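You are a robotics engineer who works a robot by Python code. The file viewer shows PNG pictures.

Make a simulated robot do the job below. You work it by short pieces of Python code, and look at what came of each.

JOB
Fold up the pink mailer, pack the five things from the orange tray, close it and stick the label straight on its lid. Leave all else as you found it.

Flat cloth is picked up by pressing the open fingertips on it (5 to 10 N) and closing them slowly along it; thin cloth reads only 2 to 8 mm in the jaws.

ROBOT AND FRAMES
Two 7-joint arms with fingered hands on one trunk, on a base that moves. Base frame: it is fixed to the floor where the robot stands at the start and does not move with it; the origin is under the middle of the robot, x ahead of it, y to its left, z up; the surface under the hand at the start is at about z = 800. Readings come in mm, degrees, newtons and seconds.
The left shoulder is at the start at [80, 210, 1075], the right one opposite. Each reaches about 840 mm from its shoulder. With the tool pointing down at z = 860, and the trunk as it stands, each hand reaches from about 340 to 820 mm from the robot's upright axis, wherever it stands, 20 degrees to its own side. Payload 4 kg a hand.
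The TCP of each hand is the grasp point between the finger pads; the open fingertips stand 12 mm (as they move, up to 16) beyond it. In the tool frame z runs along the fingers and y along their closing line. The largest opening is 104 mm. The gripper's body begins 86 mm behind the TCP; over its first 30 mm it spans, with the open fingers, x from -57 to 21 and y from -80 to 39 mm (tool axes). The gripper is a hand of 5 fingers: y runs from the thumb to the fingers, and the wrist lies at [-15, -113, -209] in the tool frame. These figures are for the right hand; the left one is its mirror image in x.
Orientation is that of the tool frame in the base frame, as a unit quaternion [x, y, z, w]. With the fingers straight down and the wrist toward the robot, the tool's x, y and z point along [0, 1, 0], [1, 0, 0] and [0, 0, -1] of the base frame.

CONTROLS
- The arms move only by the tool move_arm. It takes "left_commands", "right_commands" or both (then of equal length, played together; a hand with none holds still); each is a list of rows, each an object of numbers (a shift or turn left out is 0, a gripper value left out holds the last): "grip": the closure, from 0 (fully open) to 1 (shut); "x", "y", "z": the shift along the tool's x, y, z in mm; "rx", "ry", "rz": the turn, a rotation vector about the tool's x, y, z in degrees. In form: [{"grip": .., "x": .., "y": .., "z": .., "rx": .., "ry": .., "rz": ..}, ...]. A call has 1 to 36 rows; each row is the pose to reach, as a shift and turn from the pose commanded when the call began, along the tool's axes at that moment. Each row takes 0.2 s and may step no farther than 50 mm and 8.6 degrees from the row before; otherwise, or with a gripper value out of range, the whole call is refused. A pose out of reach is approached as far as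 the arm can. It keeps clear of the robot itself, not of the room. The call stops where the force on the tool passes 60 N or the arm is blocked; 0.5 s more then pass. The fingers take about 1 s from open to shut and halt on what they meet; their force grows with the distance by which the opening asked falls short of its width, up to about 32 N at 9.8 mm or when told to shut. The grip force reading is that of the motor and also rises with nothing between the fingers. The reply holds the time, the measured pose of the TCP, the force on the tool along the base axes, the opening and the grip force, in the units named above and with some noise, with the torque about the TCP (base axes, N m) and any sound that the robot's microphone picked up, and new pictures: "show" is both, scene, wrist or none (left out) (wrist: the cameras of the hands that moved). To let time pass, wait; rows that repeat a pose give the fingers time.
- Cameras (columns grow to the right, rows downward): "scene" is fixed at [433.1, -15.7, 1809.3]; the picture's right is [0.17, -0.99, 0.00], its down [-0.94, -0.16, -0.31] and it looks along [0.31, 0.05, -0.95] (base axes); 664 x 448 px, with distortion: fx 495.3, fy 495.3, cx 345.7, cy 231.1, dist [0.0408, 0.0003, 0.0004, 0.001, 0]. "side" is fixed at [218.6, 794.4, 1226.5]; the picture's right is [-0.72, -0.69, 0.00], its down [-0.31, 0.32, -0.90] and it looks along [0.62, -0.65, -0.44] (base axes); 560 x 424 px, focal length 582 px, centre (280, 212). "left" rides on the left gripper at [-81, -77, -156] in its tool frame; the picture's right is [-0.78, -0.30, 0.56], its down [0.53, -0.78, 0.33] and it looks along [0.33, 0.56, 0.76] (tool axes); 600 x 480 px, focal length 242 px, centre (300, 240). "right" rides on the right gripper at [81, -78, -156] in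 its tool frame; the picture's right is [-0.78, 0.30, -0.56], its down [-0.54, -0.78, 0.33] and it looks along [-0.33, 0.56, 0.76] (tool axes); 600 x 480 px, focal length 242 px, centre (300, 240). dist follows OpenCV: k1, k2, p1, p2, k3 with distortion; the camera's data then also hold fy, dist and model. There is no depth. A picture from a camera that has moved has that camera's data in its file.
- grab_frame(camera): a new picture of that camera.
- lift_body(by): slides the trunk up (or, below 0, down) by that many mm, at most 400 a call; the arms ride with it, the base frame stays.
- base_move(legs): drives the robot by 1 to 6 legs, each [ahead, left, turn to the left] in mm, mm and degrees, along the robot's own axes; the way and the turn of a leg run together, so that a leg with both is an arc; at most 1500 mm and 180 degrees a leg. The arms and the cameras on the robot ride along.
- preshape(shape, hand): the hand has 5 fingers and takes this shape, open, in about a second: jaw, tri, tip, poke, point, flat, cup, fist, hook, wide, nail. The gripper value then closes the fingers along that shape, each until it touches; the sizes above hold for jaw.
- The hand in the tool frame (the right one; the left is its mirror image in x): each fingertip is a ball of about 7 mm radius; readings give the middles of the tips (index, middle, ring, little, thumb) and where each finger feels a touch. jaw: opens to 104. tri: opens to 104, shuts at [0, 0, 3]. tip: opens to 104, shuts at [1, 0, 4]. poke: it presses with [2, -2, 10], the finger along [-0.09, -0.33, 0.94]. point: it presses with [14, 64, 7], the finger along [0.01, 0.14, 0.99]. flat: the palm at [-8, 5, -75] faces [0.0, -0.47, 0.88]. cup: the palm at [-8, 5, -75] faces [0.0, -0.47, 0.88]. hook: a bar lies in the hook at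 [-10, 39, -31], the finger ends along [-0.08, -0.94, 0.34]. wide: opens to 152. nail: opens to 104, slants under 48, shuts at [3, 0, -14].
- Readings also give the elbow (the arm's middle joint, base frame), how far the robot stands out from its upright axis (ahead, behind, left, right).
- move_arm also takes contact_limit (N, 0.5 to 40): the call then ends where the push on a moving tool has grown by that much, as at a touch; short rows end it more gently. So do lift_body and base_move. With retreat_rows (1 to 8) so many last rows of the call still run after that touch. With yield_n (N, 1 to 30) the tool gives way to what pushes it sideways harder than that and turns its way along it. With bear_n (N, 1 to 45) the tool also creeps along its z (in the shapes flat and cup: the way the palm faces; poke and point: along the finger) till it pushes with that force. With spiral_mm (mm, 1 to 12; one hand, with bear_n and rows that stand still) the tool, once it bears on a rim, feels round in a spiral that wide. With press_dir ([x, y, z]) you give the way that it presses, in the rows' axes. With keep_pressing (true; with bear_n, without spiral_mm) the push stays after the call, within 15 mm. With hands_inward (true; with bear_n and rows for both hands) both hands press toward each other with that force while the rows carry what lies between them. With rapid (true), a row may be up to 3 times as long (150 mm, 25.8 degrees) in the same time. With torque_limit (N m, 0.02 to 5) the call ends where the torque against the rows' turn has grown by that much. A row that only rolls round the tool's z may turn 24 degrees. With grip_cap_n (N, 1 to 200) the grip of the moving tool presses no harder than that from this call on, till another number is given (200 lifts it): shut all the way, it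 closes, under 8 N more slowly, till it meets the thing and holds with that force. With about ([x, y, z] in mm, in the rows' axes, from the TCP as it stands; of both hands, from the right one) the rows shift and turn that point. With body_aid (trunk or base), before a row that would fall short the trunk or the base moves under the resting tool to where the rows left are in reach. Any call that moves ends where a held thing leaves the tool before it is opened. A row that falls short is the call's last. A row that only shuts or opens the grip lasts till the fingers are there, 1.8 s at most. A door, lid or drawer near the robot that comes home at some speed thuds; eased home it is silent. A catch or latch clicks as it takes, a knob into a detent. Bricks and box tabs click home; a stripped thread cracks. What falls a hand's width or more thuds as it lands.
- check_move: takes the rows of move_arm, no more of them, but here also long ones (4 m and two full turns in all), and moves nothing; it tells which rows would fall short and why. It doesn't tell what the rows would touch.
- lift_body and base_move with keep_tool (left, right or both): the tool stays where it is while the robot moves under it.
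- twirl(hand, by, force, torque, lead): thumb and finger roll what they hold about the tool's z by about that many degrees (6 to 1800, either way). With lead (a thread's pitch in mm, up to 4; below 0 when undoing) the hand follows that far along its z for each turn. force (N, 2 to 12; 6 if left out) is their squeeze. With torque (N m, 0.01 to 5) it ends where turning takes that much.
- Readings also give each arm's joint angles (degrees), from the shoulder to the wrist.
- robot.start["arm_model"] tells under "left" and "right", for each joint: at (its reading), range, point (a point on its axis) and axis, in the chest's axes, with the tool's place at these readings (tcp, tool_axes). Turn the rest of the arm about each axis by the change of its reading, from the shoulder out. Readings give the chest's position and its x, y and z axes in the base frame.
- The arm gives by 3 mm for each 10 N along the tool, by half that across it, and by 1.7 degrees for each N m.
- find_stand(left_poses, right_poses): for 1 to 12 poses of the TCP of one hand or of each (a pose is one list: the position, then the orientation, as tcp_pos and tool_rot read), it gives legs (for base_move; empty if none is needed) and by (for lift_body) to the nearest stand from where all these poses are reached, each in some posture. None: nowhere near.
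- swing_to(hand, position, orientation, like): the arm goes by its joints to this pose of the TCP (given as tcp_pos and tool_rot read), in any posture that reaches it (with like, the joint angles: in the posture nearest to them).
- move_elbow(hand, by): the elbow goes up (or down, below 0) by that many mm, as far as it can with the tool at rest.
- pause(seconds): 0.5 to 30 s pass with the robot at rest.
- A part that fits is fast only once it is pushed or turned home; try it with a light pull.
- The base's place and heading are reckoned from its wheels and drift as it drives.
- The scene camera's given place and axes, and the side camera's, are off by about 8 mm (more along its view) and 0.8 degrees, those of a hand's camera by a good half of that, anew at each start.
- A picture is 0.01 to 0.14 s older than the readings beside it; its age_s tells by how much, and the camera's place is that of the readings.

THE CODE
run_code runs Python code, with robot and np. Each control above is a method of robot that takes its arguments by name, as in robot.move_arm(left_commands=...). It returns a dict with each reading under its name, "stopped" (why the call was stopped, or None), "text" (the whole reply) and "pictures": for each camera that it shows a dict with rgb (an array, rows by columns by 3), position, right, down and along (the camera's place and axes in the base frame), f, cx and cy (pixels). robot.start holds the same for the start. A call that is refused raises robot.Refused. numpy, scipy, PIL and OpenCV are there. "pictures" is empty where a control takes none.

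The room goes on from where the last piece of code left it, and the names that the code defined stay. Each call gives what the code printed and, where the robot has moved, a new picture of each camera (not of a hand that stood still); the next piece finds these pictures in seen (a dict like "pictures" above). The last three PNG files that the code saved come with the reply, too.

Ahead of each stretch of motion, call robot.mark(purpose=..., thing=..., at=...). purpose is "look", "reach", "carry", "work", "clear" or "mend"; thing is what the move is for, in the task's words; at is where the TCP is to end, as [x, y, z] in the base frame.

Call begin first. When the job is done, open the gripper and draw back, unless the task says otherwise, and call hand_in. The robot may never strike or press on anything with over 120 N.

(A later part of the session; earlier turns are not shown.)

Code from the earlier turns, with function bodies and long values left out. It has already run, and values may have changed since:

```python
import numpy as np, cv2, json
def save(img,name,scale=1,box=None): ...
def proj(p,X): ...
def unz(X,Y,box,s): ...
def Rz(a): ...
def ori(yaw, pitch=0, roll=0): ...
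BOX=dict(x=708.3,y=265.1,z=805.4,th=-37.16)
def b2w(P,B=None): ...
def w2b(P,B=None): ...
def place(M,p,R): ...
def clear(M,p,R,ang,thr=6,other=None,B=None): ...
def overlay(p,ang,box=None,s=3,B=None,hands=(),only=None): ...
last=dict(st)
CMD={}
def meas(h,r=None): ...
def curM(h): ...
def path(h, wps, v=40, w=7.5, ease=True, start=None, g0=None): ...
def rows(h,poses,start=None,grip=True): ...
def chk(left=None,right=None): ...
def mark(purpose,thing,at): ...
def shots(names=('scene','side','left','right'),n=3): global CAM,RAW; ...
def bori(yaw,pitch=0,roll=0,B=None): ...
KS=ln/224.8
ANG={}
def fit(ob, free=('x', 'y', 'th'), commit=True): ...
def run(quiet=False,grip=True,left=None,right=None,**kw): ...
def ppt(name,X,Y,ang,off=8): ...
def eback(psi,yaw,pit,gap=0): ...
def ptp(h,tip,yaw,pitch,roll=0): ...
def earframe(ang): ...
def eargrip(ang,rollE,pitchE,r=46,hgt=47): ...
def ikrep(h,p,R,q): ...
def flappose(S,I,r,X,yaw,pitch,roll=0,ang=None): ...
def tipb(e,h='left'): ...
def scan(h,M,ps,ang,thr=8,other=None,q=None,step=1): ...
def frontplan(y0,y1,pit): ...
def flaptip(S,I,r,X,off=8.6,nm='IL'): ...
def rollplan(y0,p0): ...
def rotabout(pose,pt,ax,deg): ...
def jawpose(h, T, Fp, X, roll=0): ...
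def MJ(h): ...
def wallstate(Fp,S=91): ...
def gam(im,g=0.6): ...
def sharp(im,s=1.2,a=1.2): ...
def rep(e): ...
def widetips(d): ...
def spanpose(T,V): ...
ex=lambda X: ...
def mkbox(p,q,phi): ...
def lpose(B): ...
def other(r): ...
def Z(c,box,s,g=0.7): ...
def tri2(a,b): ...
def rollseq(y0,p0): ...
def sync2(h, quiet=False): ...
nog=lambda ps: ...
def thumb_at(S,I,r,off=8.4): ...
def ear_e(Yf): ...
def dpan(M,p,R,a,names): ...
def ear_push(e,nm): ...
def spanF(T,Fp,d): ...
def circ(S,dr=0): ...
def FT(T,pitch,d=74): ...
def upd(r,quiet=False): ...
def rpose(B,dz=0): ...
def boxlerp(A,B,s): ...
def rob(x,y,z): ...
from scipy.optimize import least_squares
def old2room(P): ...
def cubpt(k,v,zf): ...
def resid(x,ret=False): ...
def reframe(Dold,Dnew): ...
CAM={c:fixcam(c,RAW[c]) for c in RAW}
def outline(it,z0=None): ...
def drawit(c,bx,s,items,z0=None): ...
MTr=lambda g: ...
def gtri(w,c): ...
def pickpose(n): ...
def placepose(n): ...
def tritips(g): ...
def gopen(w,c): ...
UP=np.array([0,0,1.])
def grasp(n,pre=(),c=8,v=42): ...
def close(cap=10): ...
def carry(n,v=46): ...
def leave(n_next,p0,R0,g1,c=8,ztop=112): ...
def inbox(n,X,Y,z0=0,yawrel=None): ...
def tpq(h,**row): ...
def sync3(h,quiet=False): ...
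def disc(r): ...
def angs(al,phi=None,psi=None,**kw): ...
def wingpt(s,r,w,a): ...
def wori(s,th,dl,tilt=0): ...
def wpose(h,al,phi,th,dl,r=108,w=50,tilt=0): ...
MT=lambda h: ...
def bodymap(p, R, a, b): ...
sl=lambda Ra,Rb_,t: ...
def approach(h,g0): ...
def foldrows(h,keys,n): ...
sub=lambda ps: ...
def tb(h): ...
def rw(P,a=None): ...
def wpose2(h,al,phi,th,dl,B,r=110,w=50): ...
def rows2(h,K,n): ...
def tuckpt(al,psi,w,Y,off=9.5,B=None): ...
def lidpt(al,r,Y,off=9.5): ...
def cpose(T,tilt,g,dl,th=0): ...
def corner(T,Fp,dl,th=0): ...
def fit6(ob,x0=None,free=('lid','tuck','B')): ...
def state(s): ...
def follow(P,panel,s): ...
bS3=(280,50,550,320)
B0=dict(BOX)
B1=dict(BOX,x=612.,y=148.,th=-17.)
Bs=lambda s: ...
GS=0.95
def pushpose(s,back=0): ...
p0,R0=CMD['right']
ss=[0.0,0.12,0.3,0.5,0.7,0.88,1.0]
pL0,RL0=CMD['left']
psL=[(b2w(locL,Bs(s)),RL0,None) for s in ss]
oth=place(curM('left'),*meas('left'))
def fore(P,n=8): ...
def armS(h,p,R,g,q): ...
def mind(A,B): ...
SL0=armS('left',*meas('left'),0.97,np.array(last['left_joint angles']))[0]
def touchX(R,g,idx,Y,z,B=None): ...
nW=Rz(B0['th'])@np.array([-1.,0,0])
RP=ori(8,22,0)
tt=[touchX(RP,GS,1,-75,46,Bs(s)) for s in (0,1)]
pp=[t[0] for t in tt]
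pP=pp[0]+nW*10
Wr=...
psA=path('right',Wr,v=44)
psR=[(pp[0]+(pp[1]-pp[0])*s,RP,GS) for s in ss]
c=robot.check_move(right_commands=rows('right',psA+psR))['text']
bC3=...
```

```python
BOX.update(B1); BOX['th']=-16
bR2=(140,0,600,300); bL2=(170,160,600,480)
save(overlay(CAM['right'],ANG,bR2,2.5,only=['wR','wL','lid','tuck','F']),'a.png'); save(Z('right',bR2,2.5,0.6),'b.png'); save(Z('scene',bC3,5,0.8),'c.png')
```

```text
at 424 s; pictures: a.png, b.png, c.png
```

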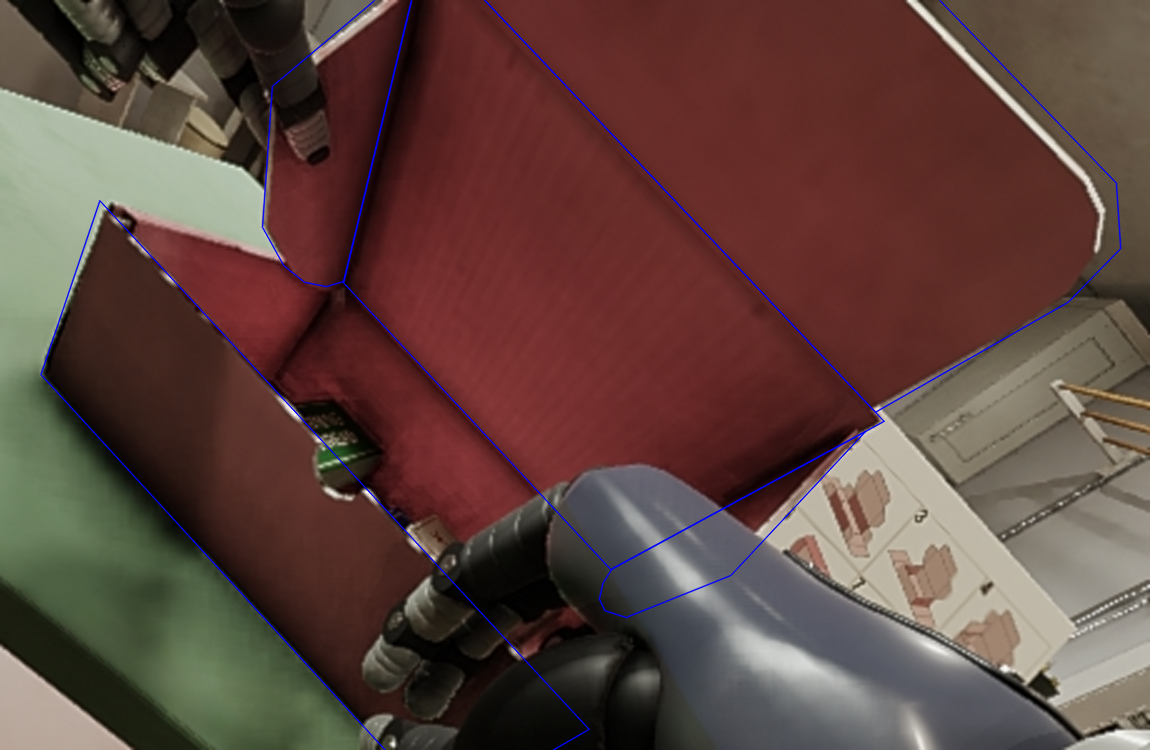

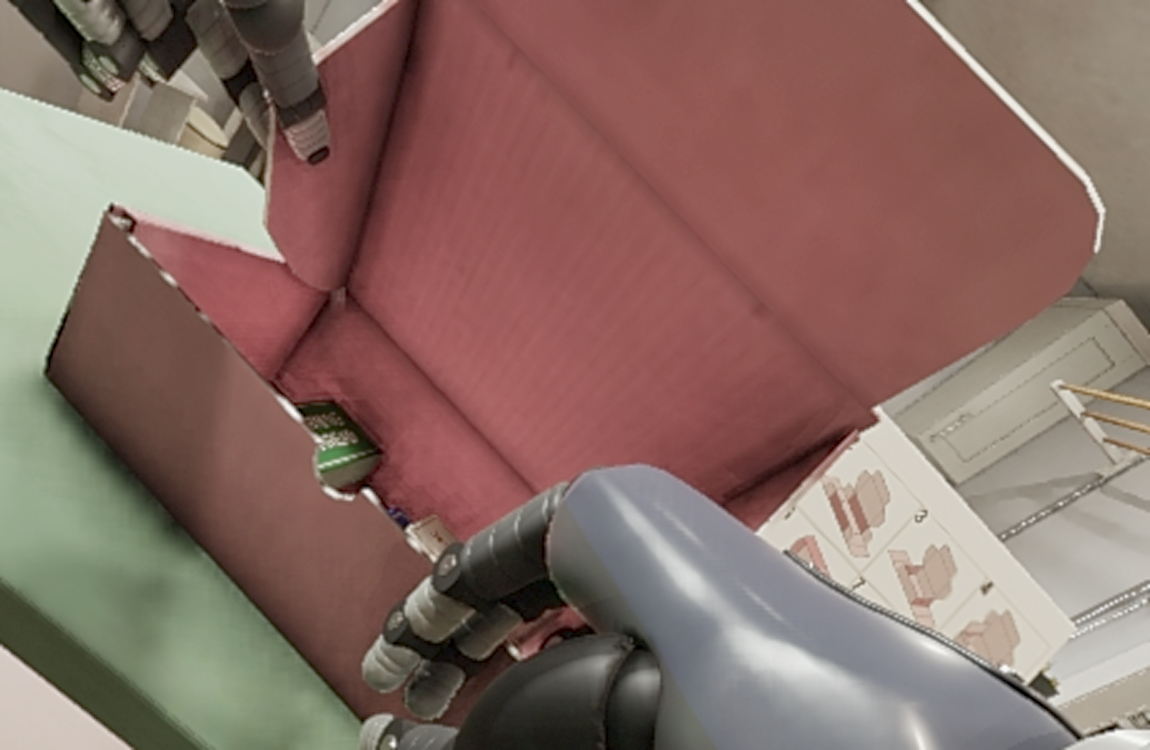

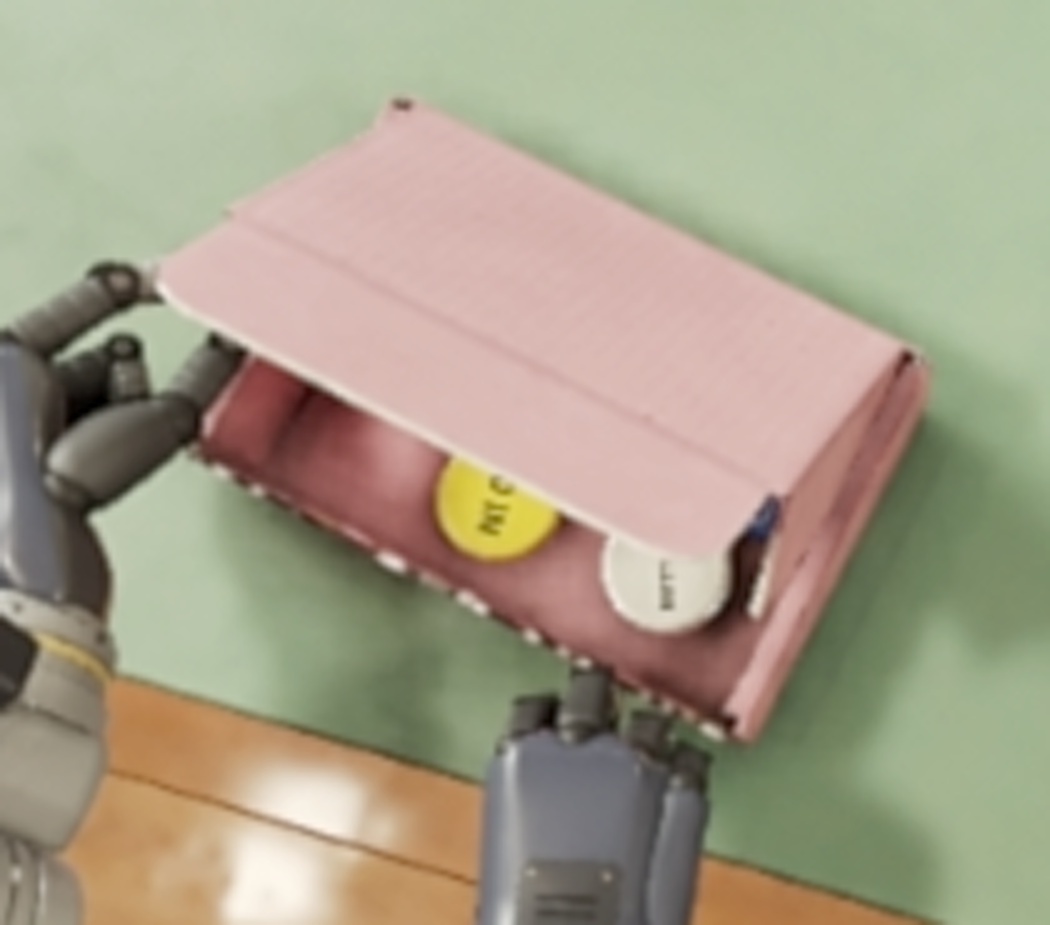

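```python
ob=[('side',bS3,4,{'cFL':(301,986),'cBL':(46,770),'lidL':(239,340),'fL':(333,792)}),
    ('scene',bC3,5,{'lidL':(226,212),'lidR':(788,497),'hL':(420,106),'hR':(905,352),'fR':(727,738),'wR':(754,614),'fL':(192,450)}),
    ('right',bR2,2.5,{'fL':(110,208),'FL':(46,372),'hL':(346,290),'lidR':(880,416)})]
fit(ob,('x','y','th','B','lid','F','wR'),commit=True); AL1=180-ANG['B']-ANG['lid']; print('alpha',AL1)
def edgefit(obs):
    # free edge as a line along box Y: its X and z
    def f(x):
        out=[]
        for c,bx,s,uv in obs:
            a,b=proj(CAM[c],b2w([x[0],-60,x[1]])),proj(CAM[c],b2w([x[0],60,x[1]])); u=unz(*uv,bx,s); d=(b-a)/np.linalg.norm(b-a); out.append(d[0]*(u-a)[1]-d[1]*(u-a)[0])
        return out
    s_=least_squares(f,[-50,240]); print(np.round(s_.x,1),np.round(s_.fun,1)); return s_.x
E=edgefit([('scene',bC3,5,(200,318)),('scene',bC3,5,(650,545)),('right',bR2,2.5,(912,2)),('right',bR2,2.5,(1075,170)),('side',bS3,4,(420,188)),('side',bS3,4,(720,137))])
e=rw(np.array([[E[0],0,E[1]]]))[0]; print('r,w',e,'len',np.hypot(e[0]-151,e[1]),'psi',np.degrees(np.arctan2(e[1],e[0]-151)))
T=tb('left'); print(np.round(rw(T[[0,1,4]]),1).tolist()); print(last['right_joint angles'],last['right_fingertips'])
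```

```text
{'x': 615.0, 'y': 146.6, 'th': -16.1, 'B': 88.5, 'lid': 38.9, 'F': 86.0, 'wR': 87.8} res {'si:fL': (0.9, -1.8), 'ri:fL': (-0.1, -1.6), 'ri:hL': (0.3, -3.0), 'ri:lidR': (0.7, 2.0)}
alpha 52.57498538040564
[-52.5 244.7] [-0.9  0.3 -0.2 -0.  -0.1  0.6]
r,w [216.9   0.7   0. ] len 65.89868392060066 psi 0.6512234140475521
left tips [[-21.3, 120.8, 134.2], [-27.9, 122.9, 118.5], [-29.0, 107.3, 127.2]] F box [-0.2  0.2  1.2] touch [[-9.1, 2.6, 5.1], [7.1, 0.6, 5.8], None, None, [-0.1, -2.6, 1.3]]
[[110.2, 43.2, 120.8], [101.7, 57.9, 122.9], [109.3, 53.5, 107.3]]
[44.9, 12.1, -60.9, 116.2, 14.9, -62.7, -2.5] [[7.3, 9.9, 3.9], [-9.3, 9.0, 5.1], [-25.7, -7.4, -55.5], [-36.5, -7.7, -61.8], [0.1, -10.1, 2.6]]
at 424 s; pictures: none, as the robot has not moved
```

```python
sync3('left'); sync3('right'); ANG.update(tuck=0.6,wL=89,wR=88)
GT=0.985; TT=tritips(GT)[4]; YT=0; TL_=66
ush=np.array([15,-32,-104.])-TT; ush/=np.linalg.norm(ush)
def hookpose(al,psi,pit=76,yaw=38,wtip=54,pre=0,lift=0):
    R=bori(yaw,pit,0); Rb=Rz(BOX['th']).T@R; u=Rb@ush; e=np.degrees(np.arctan2(u[2],-u[0]))
    a=angs(al,89,psi); E,n=ppt('tuck',296+(TL_-pre)/KS,YT/KS,a,1.5)
    if al-psi>e:
        ne=np.array([np.sin(np.radians(e)),0,np.cos(np.radians(e))]); de=np.array([np.cos(np.radians(e)),0,-np.sin(np.radians(e))]); T=E+ne*8.3+de*(TL_-wtip)
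    else: T=ppt('tuck',296+(wtip-pre)/KS,YT/KS,a,9.8)[0]
    return b2w(T+UP*lift)-R@TT,R,GT
F1=[hookpose(AL1-2.5*min(1,psi/40),psi,pre=2.5*min(1,psi/20)) for psi in (3,9,16,24,32,40,48,55,61,66)]
pH,RH,_=hookpose(AL1,0.6,lift=6); p0,R0=CMD['right']; bH=w2b(pH); print(bH,w2b(p0))
Wr=[(b2w([-130,-80,85]),sl(R0,RH,0.12),GS,30),(b2w([-115,-60,200]),sl(R0,RH,0.65),GT),(b2w([-85,-20,bH[2]+14]),RH,GT,36),(b2w([bH[0]-4,bH[1],bH[2]+10]),RH,GT,24),(pH,RH,GT,12)]
psA=path('right',Wr,v=42); print(len(psA))
SL=armS('left',*meas('left'),0.97,np.array(last['left_joint angles']))[0]
chk(right=psA+F1); q=scan('right',MTr,psA,ANG,thr=10,other=SL,step=2)
AS=[angs(AL1-2.5*min(1,psi/40),89,psi) for psi in (3,9,16,24,32,40,48,55,61,66)]
q=scan('right',MTr,F1,lambda i:AS[i],thr=12,other=SL,q=q)
for psi in (60,66,72): print(psi,dpan(curM('left'),*meas('left'),angs(50,90,psi),['tuck']))
```

```text
left cmd-meas [-0.7 -1.   0.8] deg 0.22 cmd-record [ 0.  -0.  -0.1] 0.01
right cmd-meas [ 0.5  0.5 -0.1] deg 0.29 cmd-record [-0.1  0.5  0.2] 0.01
[-40.1  -0.7 268.1] [-118.9  -67.8   46.4]
12
check: every row is in reach
right fingertips at the last pose, as now bent (base frame): [[550.0, 175.0, 1004.0], [557.0, 159.0, 1003.0], [506.0, 121.0, 1001.0], [503.0, 108.0, 1002.0], [548.0, 165.0, 984.0]]
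0 [-123, -72, 60] [45, 9, -58, 118, 17, -62, -7]  
2 [-126, -75, 116] [45, 5, -50, 124, 28, -57, -18]  
4 [-118, -65, 173] [43, 4, -45, 124, 43, -47, -29]  
6 [-103, -44, 232] [38, 9, -44, 120, 57, -34, -37]  
8 [-78, -17, 281] [32, 19, -46, 112, 73, -19, -48]  
10 [-42, -1, 274] [28, 26, -46, 104, 80, -13, -53]  tuck-th3:9
11 [-40, -1, 268] [28, 25, -46, 103, 84, -13, -58]  tuck-th3:4
0 [-43, -1, 260] [26, 23, -44, 103, 89, -14, -64]  tuck-th3:-3
1 [-48, -1, 254] [25, 20, -41, 103, 90, -16, -68]  tuck-th3:-3
2 [-54, -1, 246] [22, 17, -38, 104, 92, -18, -72]  tuck-th3:-3
3 [-60, -1, 237] [20, 15, -34, 104, 94, -20, -77]  tuck-th2:-3
4 [-64, -1, 228] [17, 12, -30, 104, 97, -21, -81]  tuck-th2:-2
5 [-68, -1, 218] [14, 10, -26, 104, 100, -23, -86]  tuck-th2:-1
6 [-69, -1, 209] [10, 9, -22, 103, 103, -24, -90]  tuck-th2:-1
7 [-70, -1, 202] [7, 8, -18, 102, 105, -25, -92]  tuck-th3:1
8 [-70, -1, 197] [4, 7, -14, 102, 106, -26, -94]  tuck-th3:1
9 [-70, -1, 192] [0, 7, -11, 101, 107, -26, -96]  tuck-th3:1
60 [(np.float64(10.923736002258526), np.str_('th1'))]
66 [(np.float64(6.669402319809404), np.str_('th1'))]
72 [(np.float64(3.2667158628711412), np.str_('th1'))]
at 424 s; pictures: scene, side
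```

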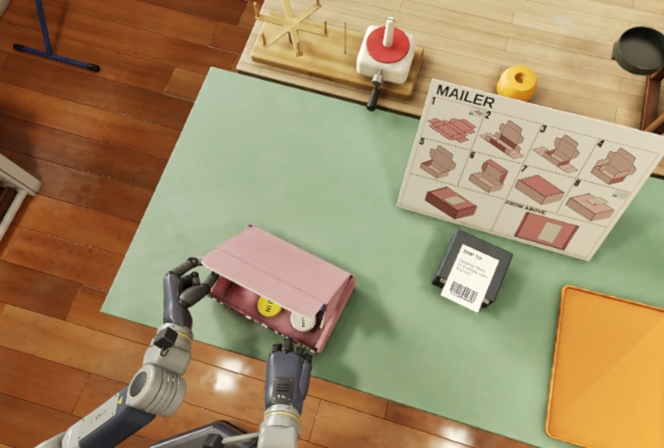

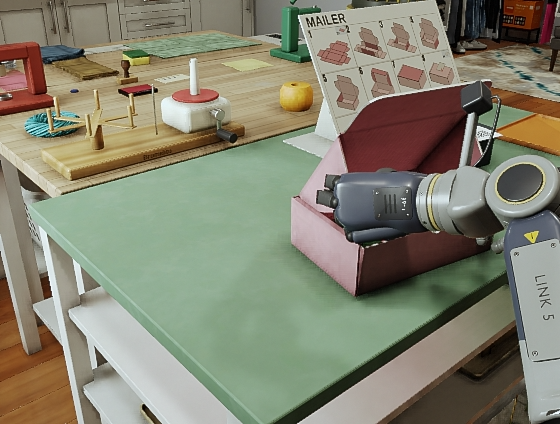

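```python
mark('reach','tuck flap of the mailer',pH)
r=run(right=psA); other(r); last['right_touch']=r.get('right_touch'); tb('right'); tb('left')
shots()
save(overlay(CAM['side'],ANG,bS3,4,only=['wL','lid','tuck','F','SL'],hands=[place(curM('right'),*meas('right'))]),'a.png'); save(overlay(CAM['left'],ANG,(240,90,600,450),2.5,only=['lid','tuck'],hands=[place(curM('right'),*meas('right'))]),'b.png')
```

```text
t 426.6 stopped: None
  left box [-30.5 116.4 127.2] w [618.0, 266.9, 929.7] F [-0.8, -0.9, 2.2] gap 0.0 gf 7.4 elb [227.4, 476.0, 830.3]
  right box [-38.8  -0.6 268. ] w [577.6, 156.8, 1070.5] F [0.1, 0.5, -0.4] gap 0.1 gf 32.2 elb [122.9, -53.4, 878.6]
  > left_touch: [[-8.2, 1.8, 4.7], [8.2, 0.7, 5.0], -, -, [-0.2, -1.6, 0.9]]
  > right joints allow a turn about the tool's z of: [0.0, 0.0]
[]
right tips [[-41.9, 9.1, 268.3], [-31.3, -6.3, 269.6], [-37.9, 0.6, 269.9]] F box [-0.   0.5 -0.4] touch None
left tips [[-21.5, 120.7, 134.1], [-28.1, 122.9, 118.4], [-29.0, 108.5, 125.5]] F box [-0.5 -1.1  2.2] touch [[-8.2, 1.8, 4.7], [8.2, 0.7, 5.0], None, None, [-0.2, -1.6, 0.9]]
at 428 s; pictures: scene, right, side, a.png, b.png
```

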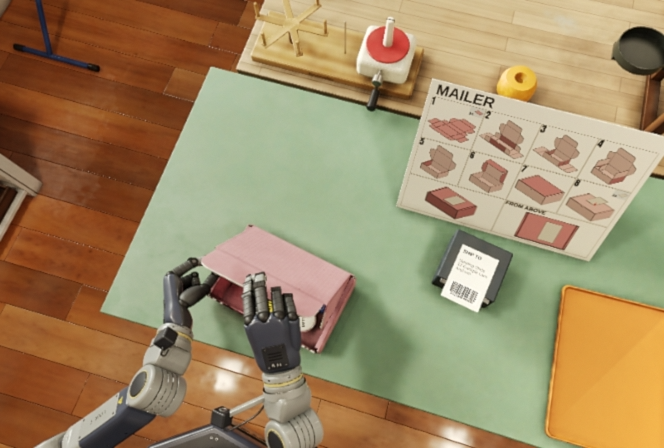

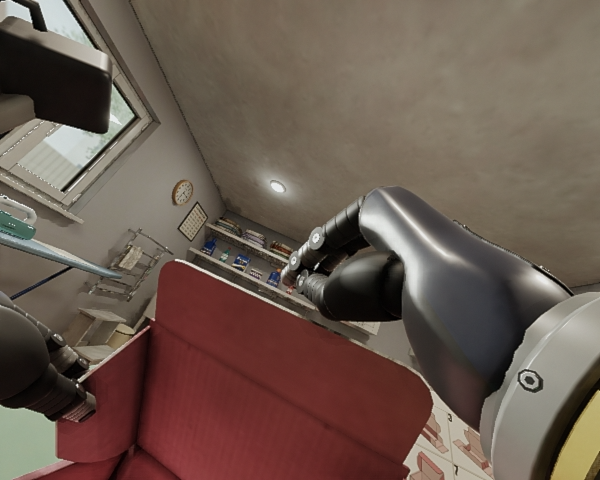

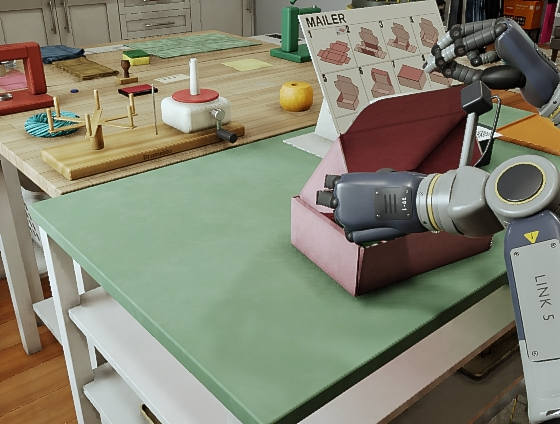

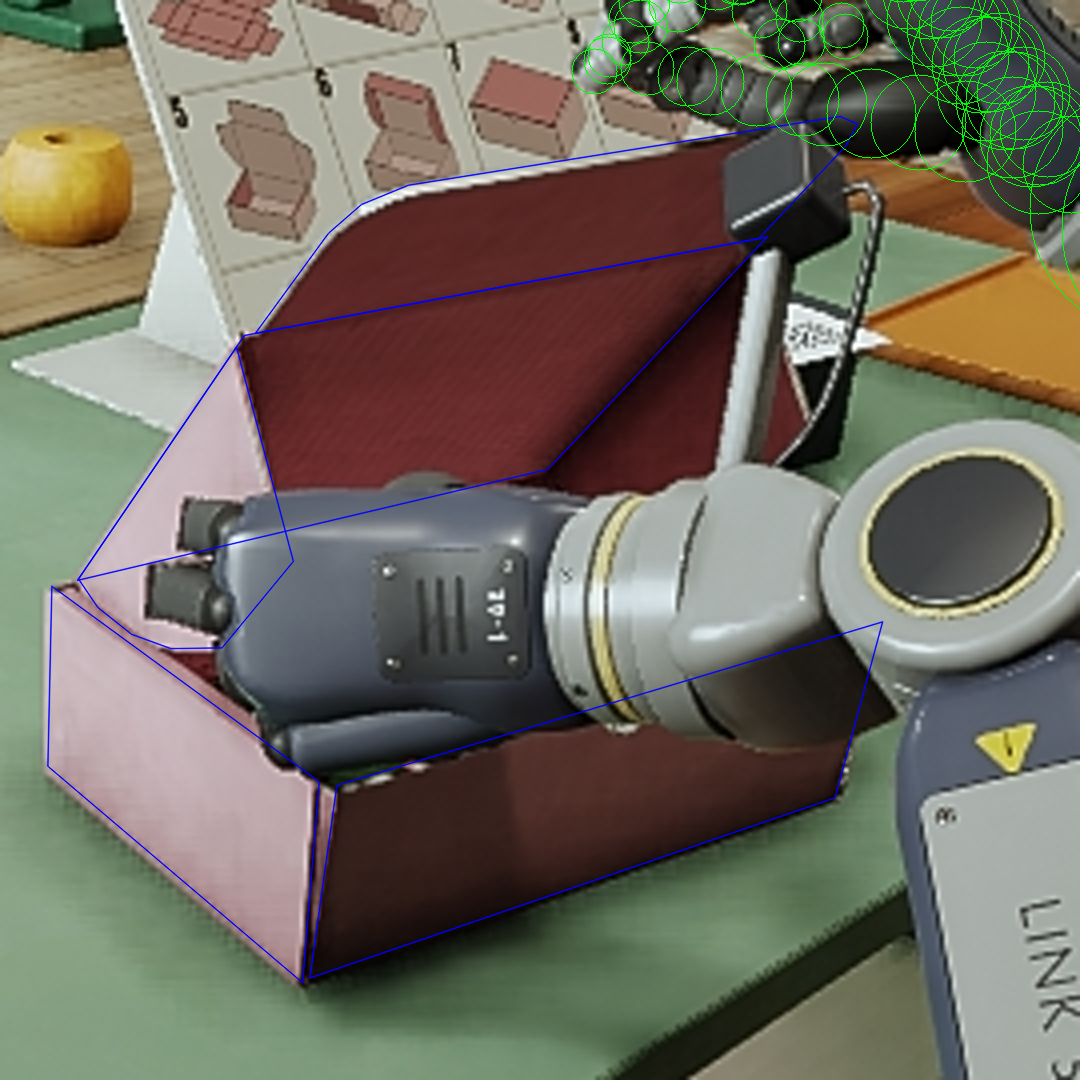

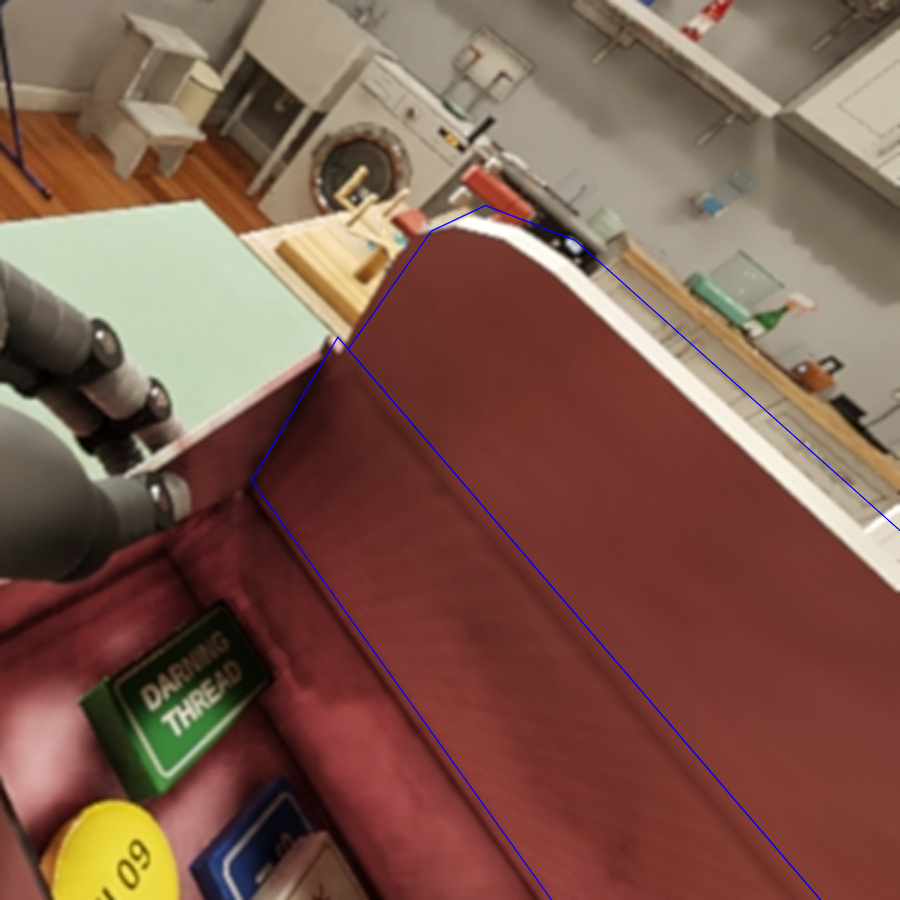

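```python
print(last['right_fingertips'],last['right_joint angles'],last['right_elbow'],last['left_joint angles'])
sync3('right')
GT=0.95; TT=np.array([0.1,-10.1,2.6]); ush=np.array([15,-32,-104.])-TT; ush/=np.linalg.norm(ush)
PS=(3,9,16,24,32,40,48,55,61,66)
F1=[hookpose(AL1-2.5*min(1,psi/40),psi,pre=2.5*min(1,psi/20)) for psi in PS]
chk(right=F1)
for yaw,Y in((38,0),(44,-15),(38,-25)):
    YT=Y; F=[hookpose(AL1-2.5*min(1,psi/40),psi,yaw=yaw,pre=2.5*min(1,psi/20)) for psi in PS]; q=np.array(last['right_joint angles']); o=[]
    for e in F[::3]:
        S,q,er,ea,P=armS('right',e[0],e[1],GT,q); o.append(mind(S,SL))
    print(yaw,Y,o,np.round(q))
YT=0
```

```text
[[9.5, 1.1, 3.3], [-9.2, 2.2, 1.9], [-24.7, -5.3, -64.7], [-36.5, -6.0, -68.8], [0.4, 2.2, 0.9]] [41.1, 35.8, -67.2, 103.1, 75.4, -1.0, -38.9] [122.9, -53.4, 878.6] [-12.6, 16.3, -18.7, 104.4, -50.1, -71.2, 125.5]
right cmd-meas [-1.  -0.8  0.5] deg 0.33 cmd-record [ 0.3 -1.   0.4] 0.01
check: every row is in reach
right fingertips at the last pose, as now bent (base frame): [[548.0, 175.0, 997.0], [554.0, 158.0, 998.0], [498.0, 119.0, 1007.0], [499.0, 106.0, 1007.0], [549.0, 167.0, 1000.0]]
38 0 [38, 34, 38, 43] [ 56.  36. -93. 101.  52.  16. -16.]
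44 -15 [73, 70, 73, 76] [ 58.  46. -97.  99.  41.  22.   5.]
38 -25 [62, 59, 62, 66] [ 61.  40. -97. 102.  49.  19.  -9.]
at 430 s; pictures: scene, side
```

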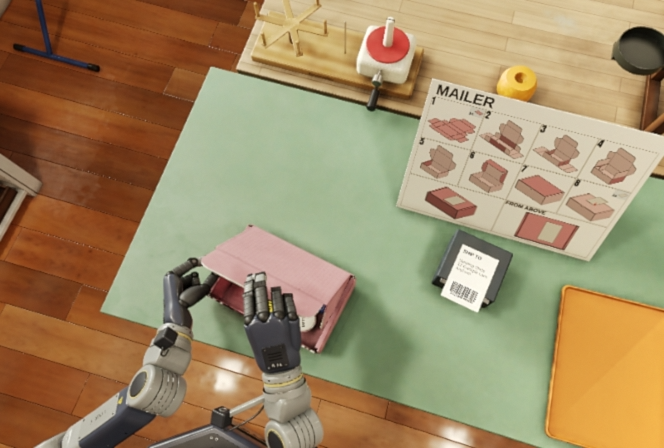

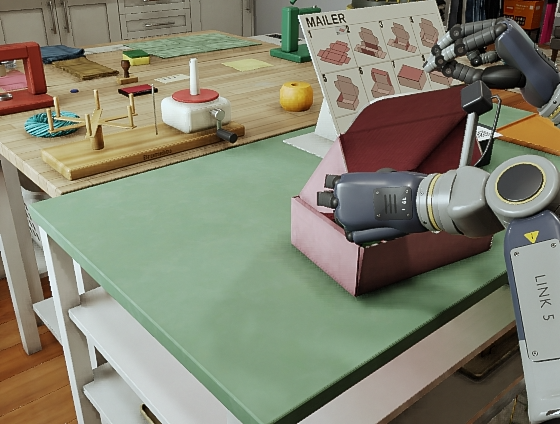

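```python
mark('work','tuck flap of the mailer',F1[-1][0])
p0,R0=CMD['right']
r=run(right=[(p0,R0,GT)],quiet=True); print(r['right_fingertips'],r['right_finger_gap'],r['right_grasp_force'])
if r['right_fingertips'][4][1]<-7:
    r=run(right=nog(F1[:6]),grip=False); other(r); last['right_touch']=r.get('right_touch'); tb('right'); tb('left')
    shots(); a=angs(50,89,40)
    save(overlay(CAM['side'],a,bS3,4,only=['wL','lid','tuck','F','SL']),'a.png'); save(overlay(CAM['right'],a,(0,200,480,480),2.2,only=['lid','tuck','wL','F']),'b.png')
```

```text
[[9.0, 10.3, 4.1], [-9.5, 9.3, 3.3], [-26.0, -6.8, -54.1], [-36.9, -8.4, -61.8], [0.1, -10.1, 2.7]] 4.2 0.0
t 433.0 stopped: None
  left box [-29.  114.5 127.4] w [618.9, 264.6, 929.9] F [0.3, -0.7, -2.9] gap 0.0 gf 6.7 elb [228.1, 475.9, 832.6]
  right box [-68.9  -0.2 220.4] w [548.8, 165.5, 1022.9] F [-0.9, 0.2, 3.9] gap 6.0 gf 0.2 elb [90.6, -90.4, 895.7]
  > left_touch: [[-8.7, 2.4, 5.1], [8.7, 0.6, 6.6], -, -, [1.1, -2.4, 1.0]]
  > right_touch: [-, -, -, -, [-0.7, -30.0, -12.1]]
  > right joints allow a turn about the tool's z of: [10.0, -80.0]
[]
right tips [[-70.3, 10.6, 228.4], [-58.7, -4.3, 228.6], [-67.3, -0.7, 206.2]] F box [-0.9 -0.1  3.9] touch [None, None, None, None, [-0.7, -30.0, -12.1]]
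left tips [[-20.0, 118.7, 134.3], [-26.0, 120.2, 116.9], [-28.3, 106.8, 124.1]] F box [ 0.5 -0.6 -2.9] touch [[-8.7, 2.4, 5.1], [8.7, 0.6, 6.6], None, None, [1.1, -2.4, 1.0]]
at 433 s; pictures: scene, right, side, a.png, b.png
```

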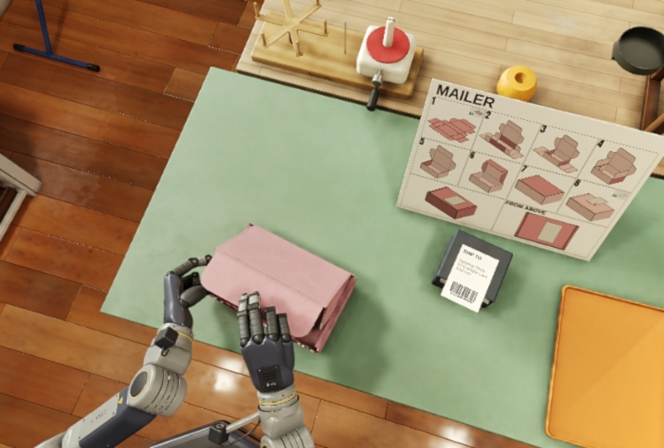

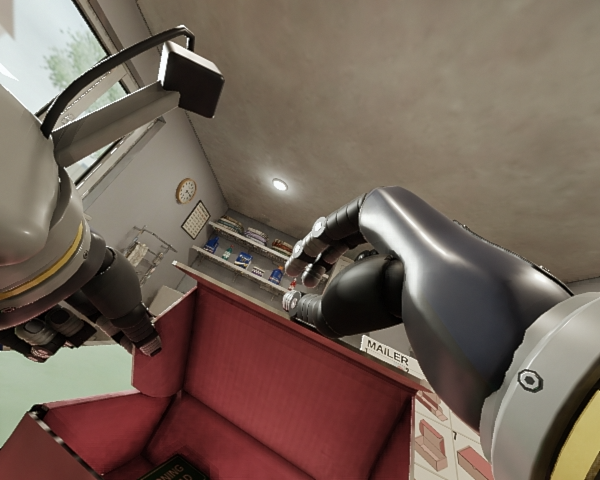

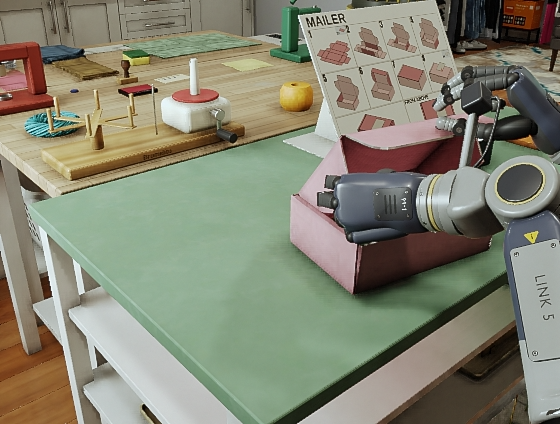

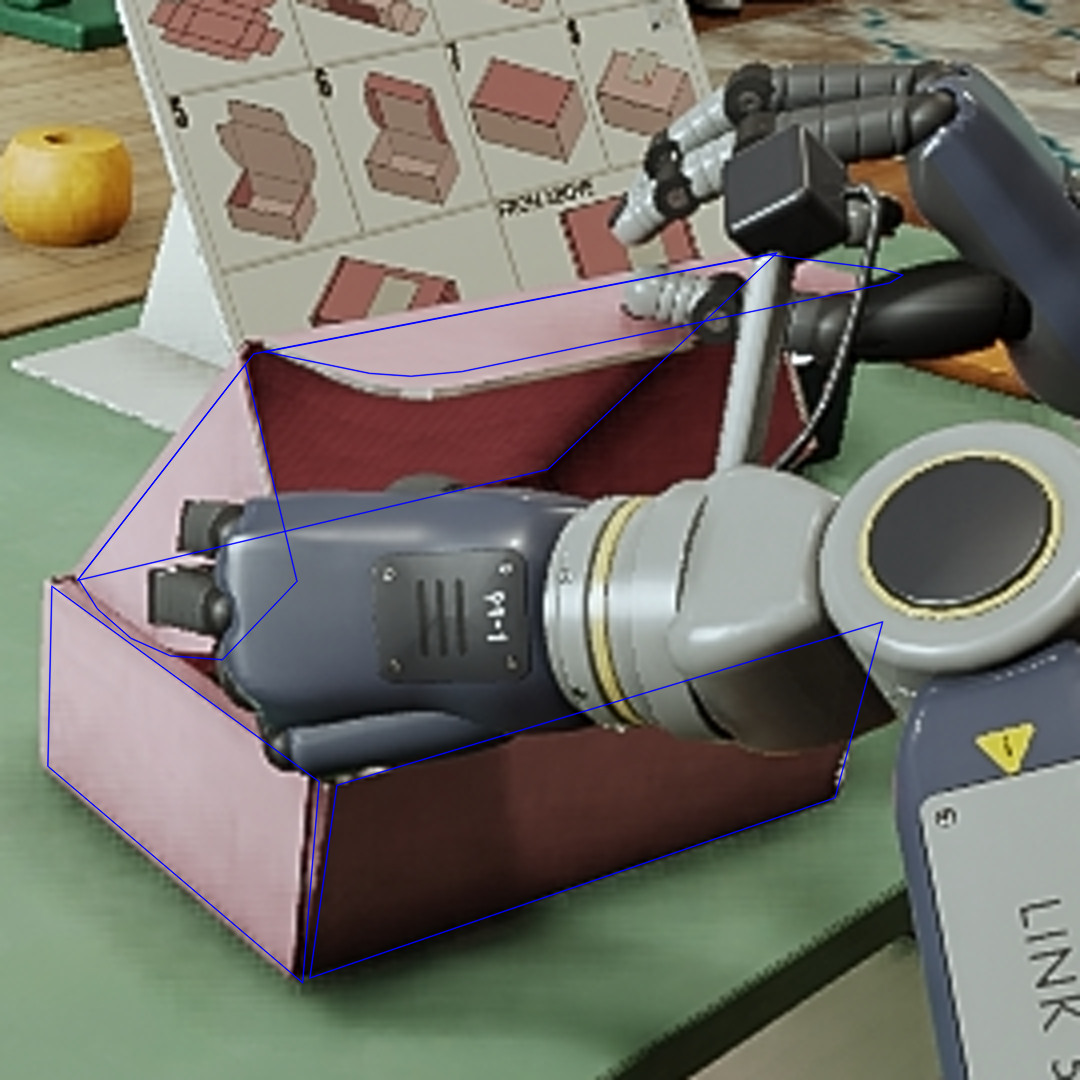

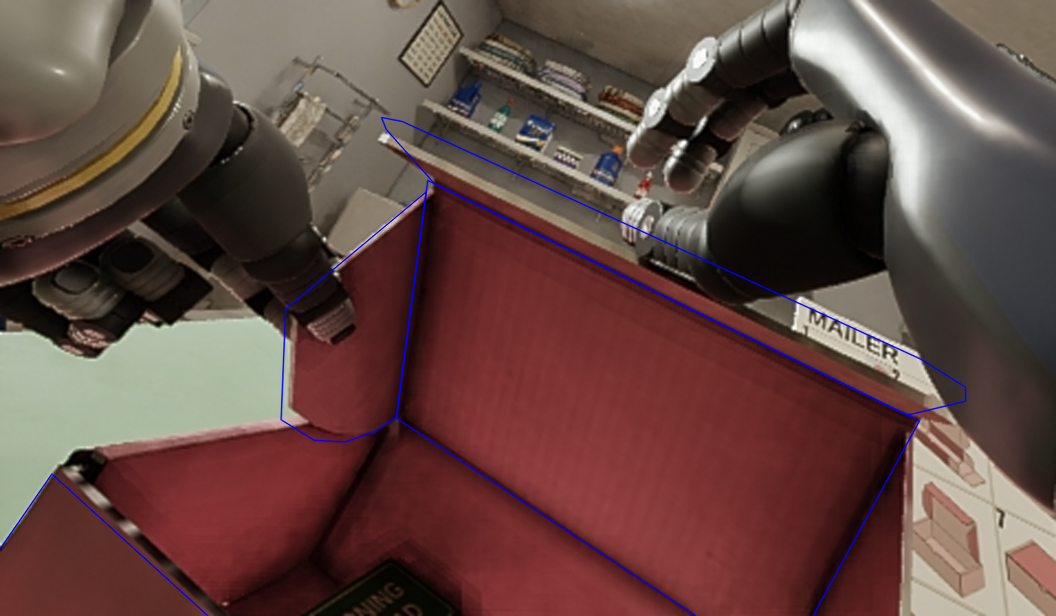

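```python
pL0,RL0=CMD['left']
psL=[(pL0-UP*d,RL0,None) for d in (1.2,2.4,3,3)]
r=run(right=nog(F1[6:9]+[F1[8]]),left=psL,grip=False); other(r); last['right_touch']=r.get('right_touch'); tb('right'); tb('left')
shots(); a=angs(49,89,67)
save(overlay(CAM['side'],a,bS3,4,only=['wL','lid','tuck','F','SL']),'a.png'); save(overlay(CAM['right'],a,(0,200,480,480),2.2,only=['lid','tuck','wL','F']),'b.png'); save(overlay(CAM['left'],a,(170,160,600,480),2.4,only=['lid','tuck','wL','F']),'c.png')
```

```text
t 434.0 stopped: None
  left box [-30.8 115.6 125.4] w [617.5, 266.2, 927.9] F [-0.1, -0.9, -3.0] gap 0.0 gf 7.4 elb [226.0, 476.6, 829.6]
  right box [-70.2  -0.7 199.5] w [547.4, 165.4, 1002.0] F [-0.2, 0.1, 2.9] gap 4.3 gf 0.2 elb [90.2, -100.8, 904.0]
  > left_touch: [[-9.6, 1.4, 4.6], [9.4, 1.3, 6.3], -, -, [1.4, -2.1, 1.9]]
  > right_touch: [-, -, -, -, [-0.8, -25.9, -12.7]]
  > left joints allow a turn about the tool's z of: [70.0, -220.0]
  > right joints allow a turn about the tool's z of: [20.0, -90.0]
[]
right tips [[-71.6, 10.1, 207.5], [-60.0, -4.8, 207.7], [-69.9, -0.5, 189.7]] F box [-0.2  0.   2.9] touch [None, None, None, None, [-0.8, -25.9, -12.7]]
left tips [[-21.8, 119.9, 132.3], [-27.8, 121.4, 114.9], [-30.1, 107.9, 122.1]] F box [ 0.2 -0.9 -3. ] touch [[-9.6, 1.4, 4.6], [9.4, 1.3, 6.3], None, None, [1.4, -2.1, 1.9]]
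at 434 s; pictures: scene, right, side, a.png, b.png, c.png
```

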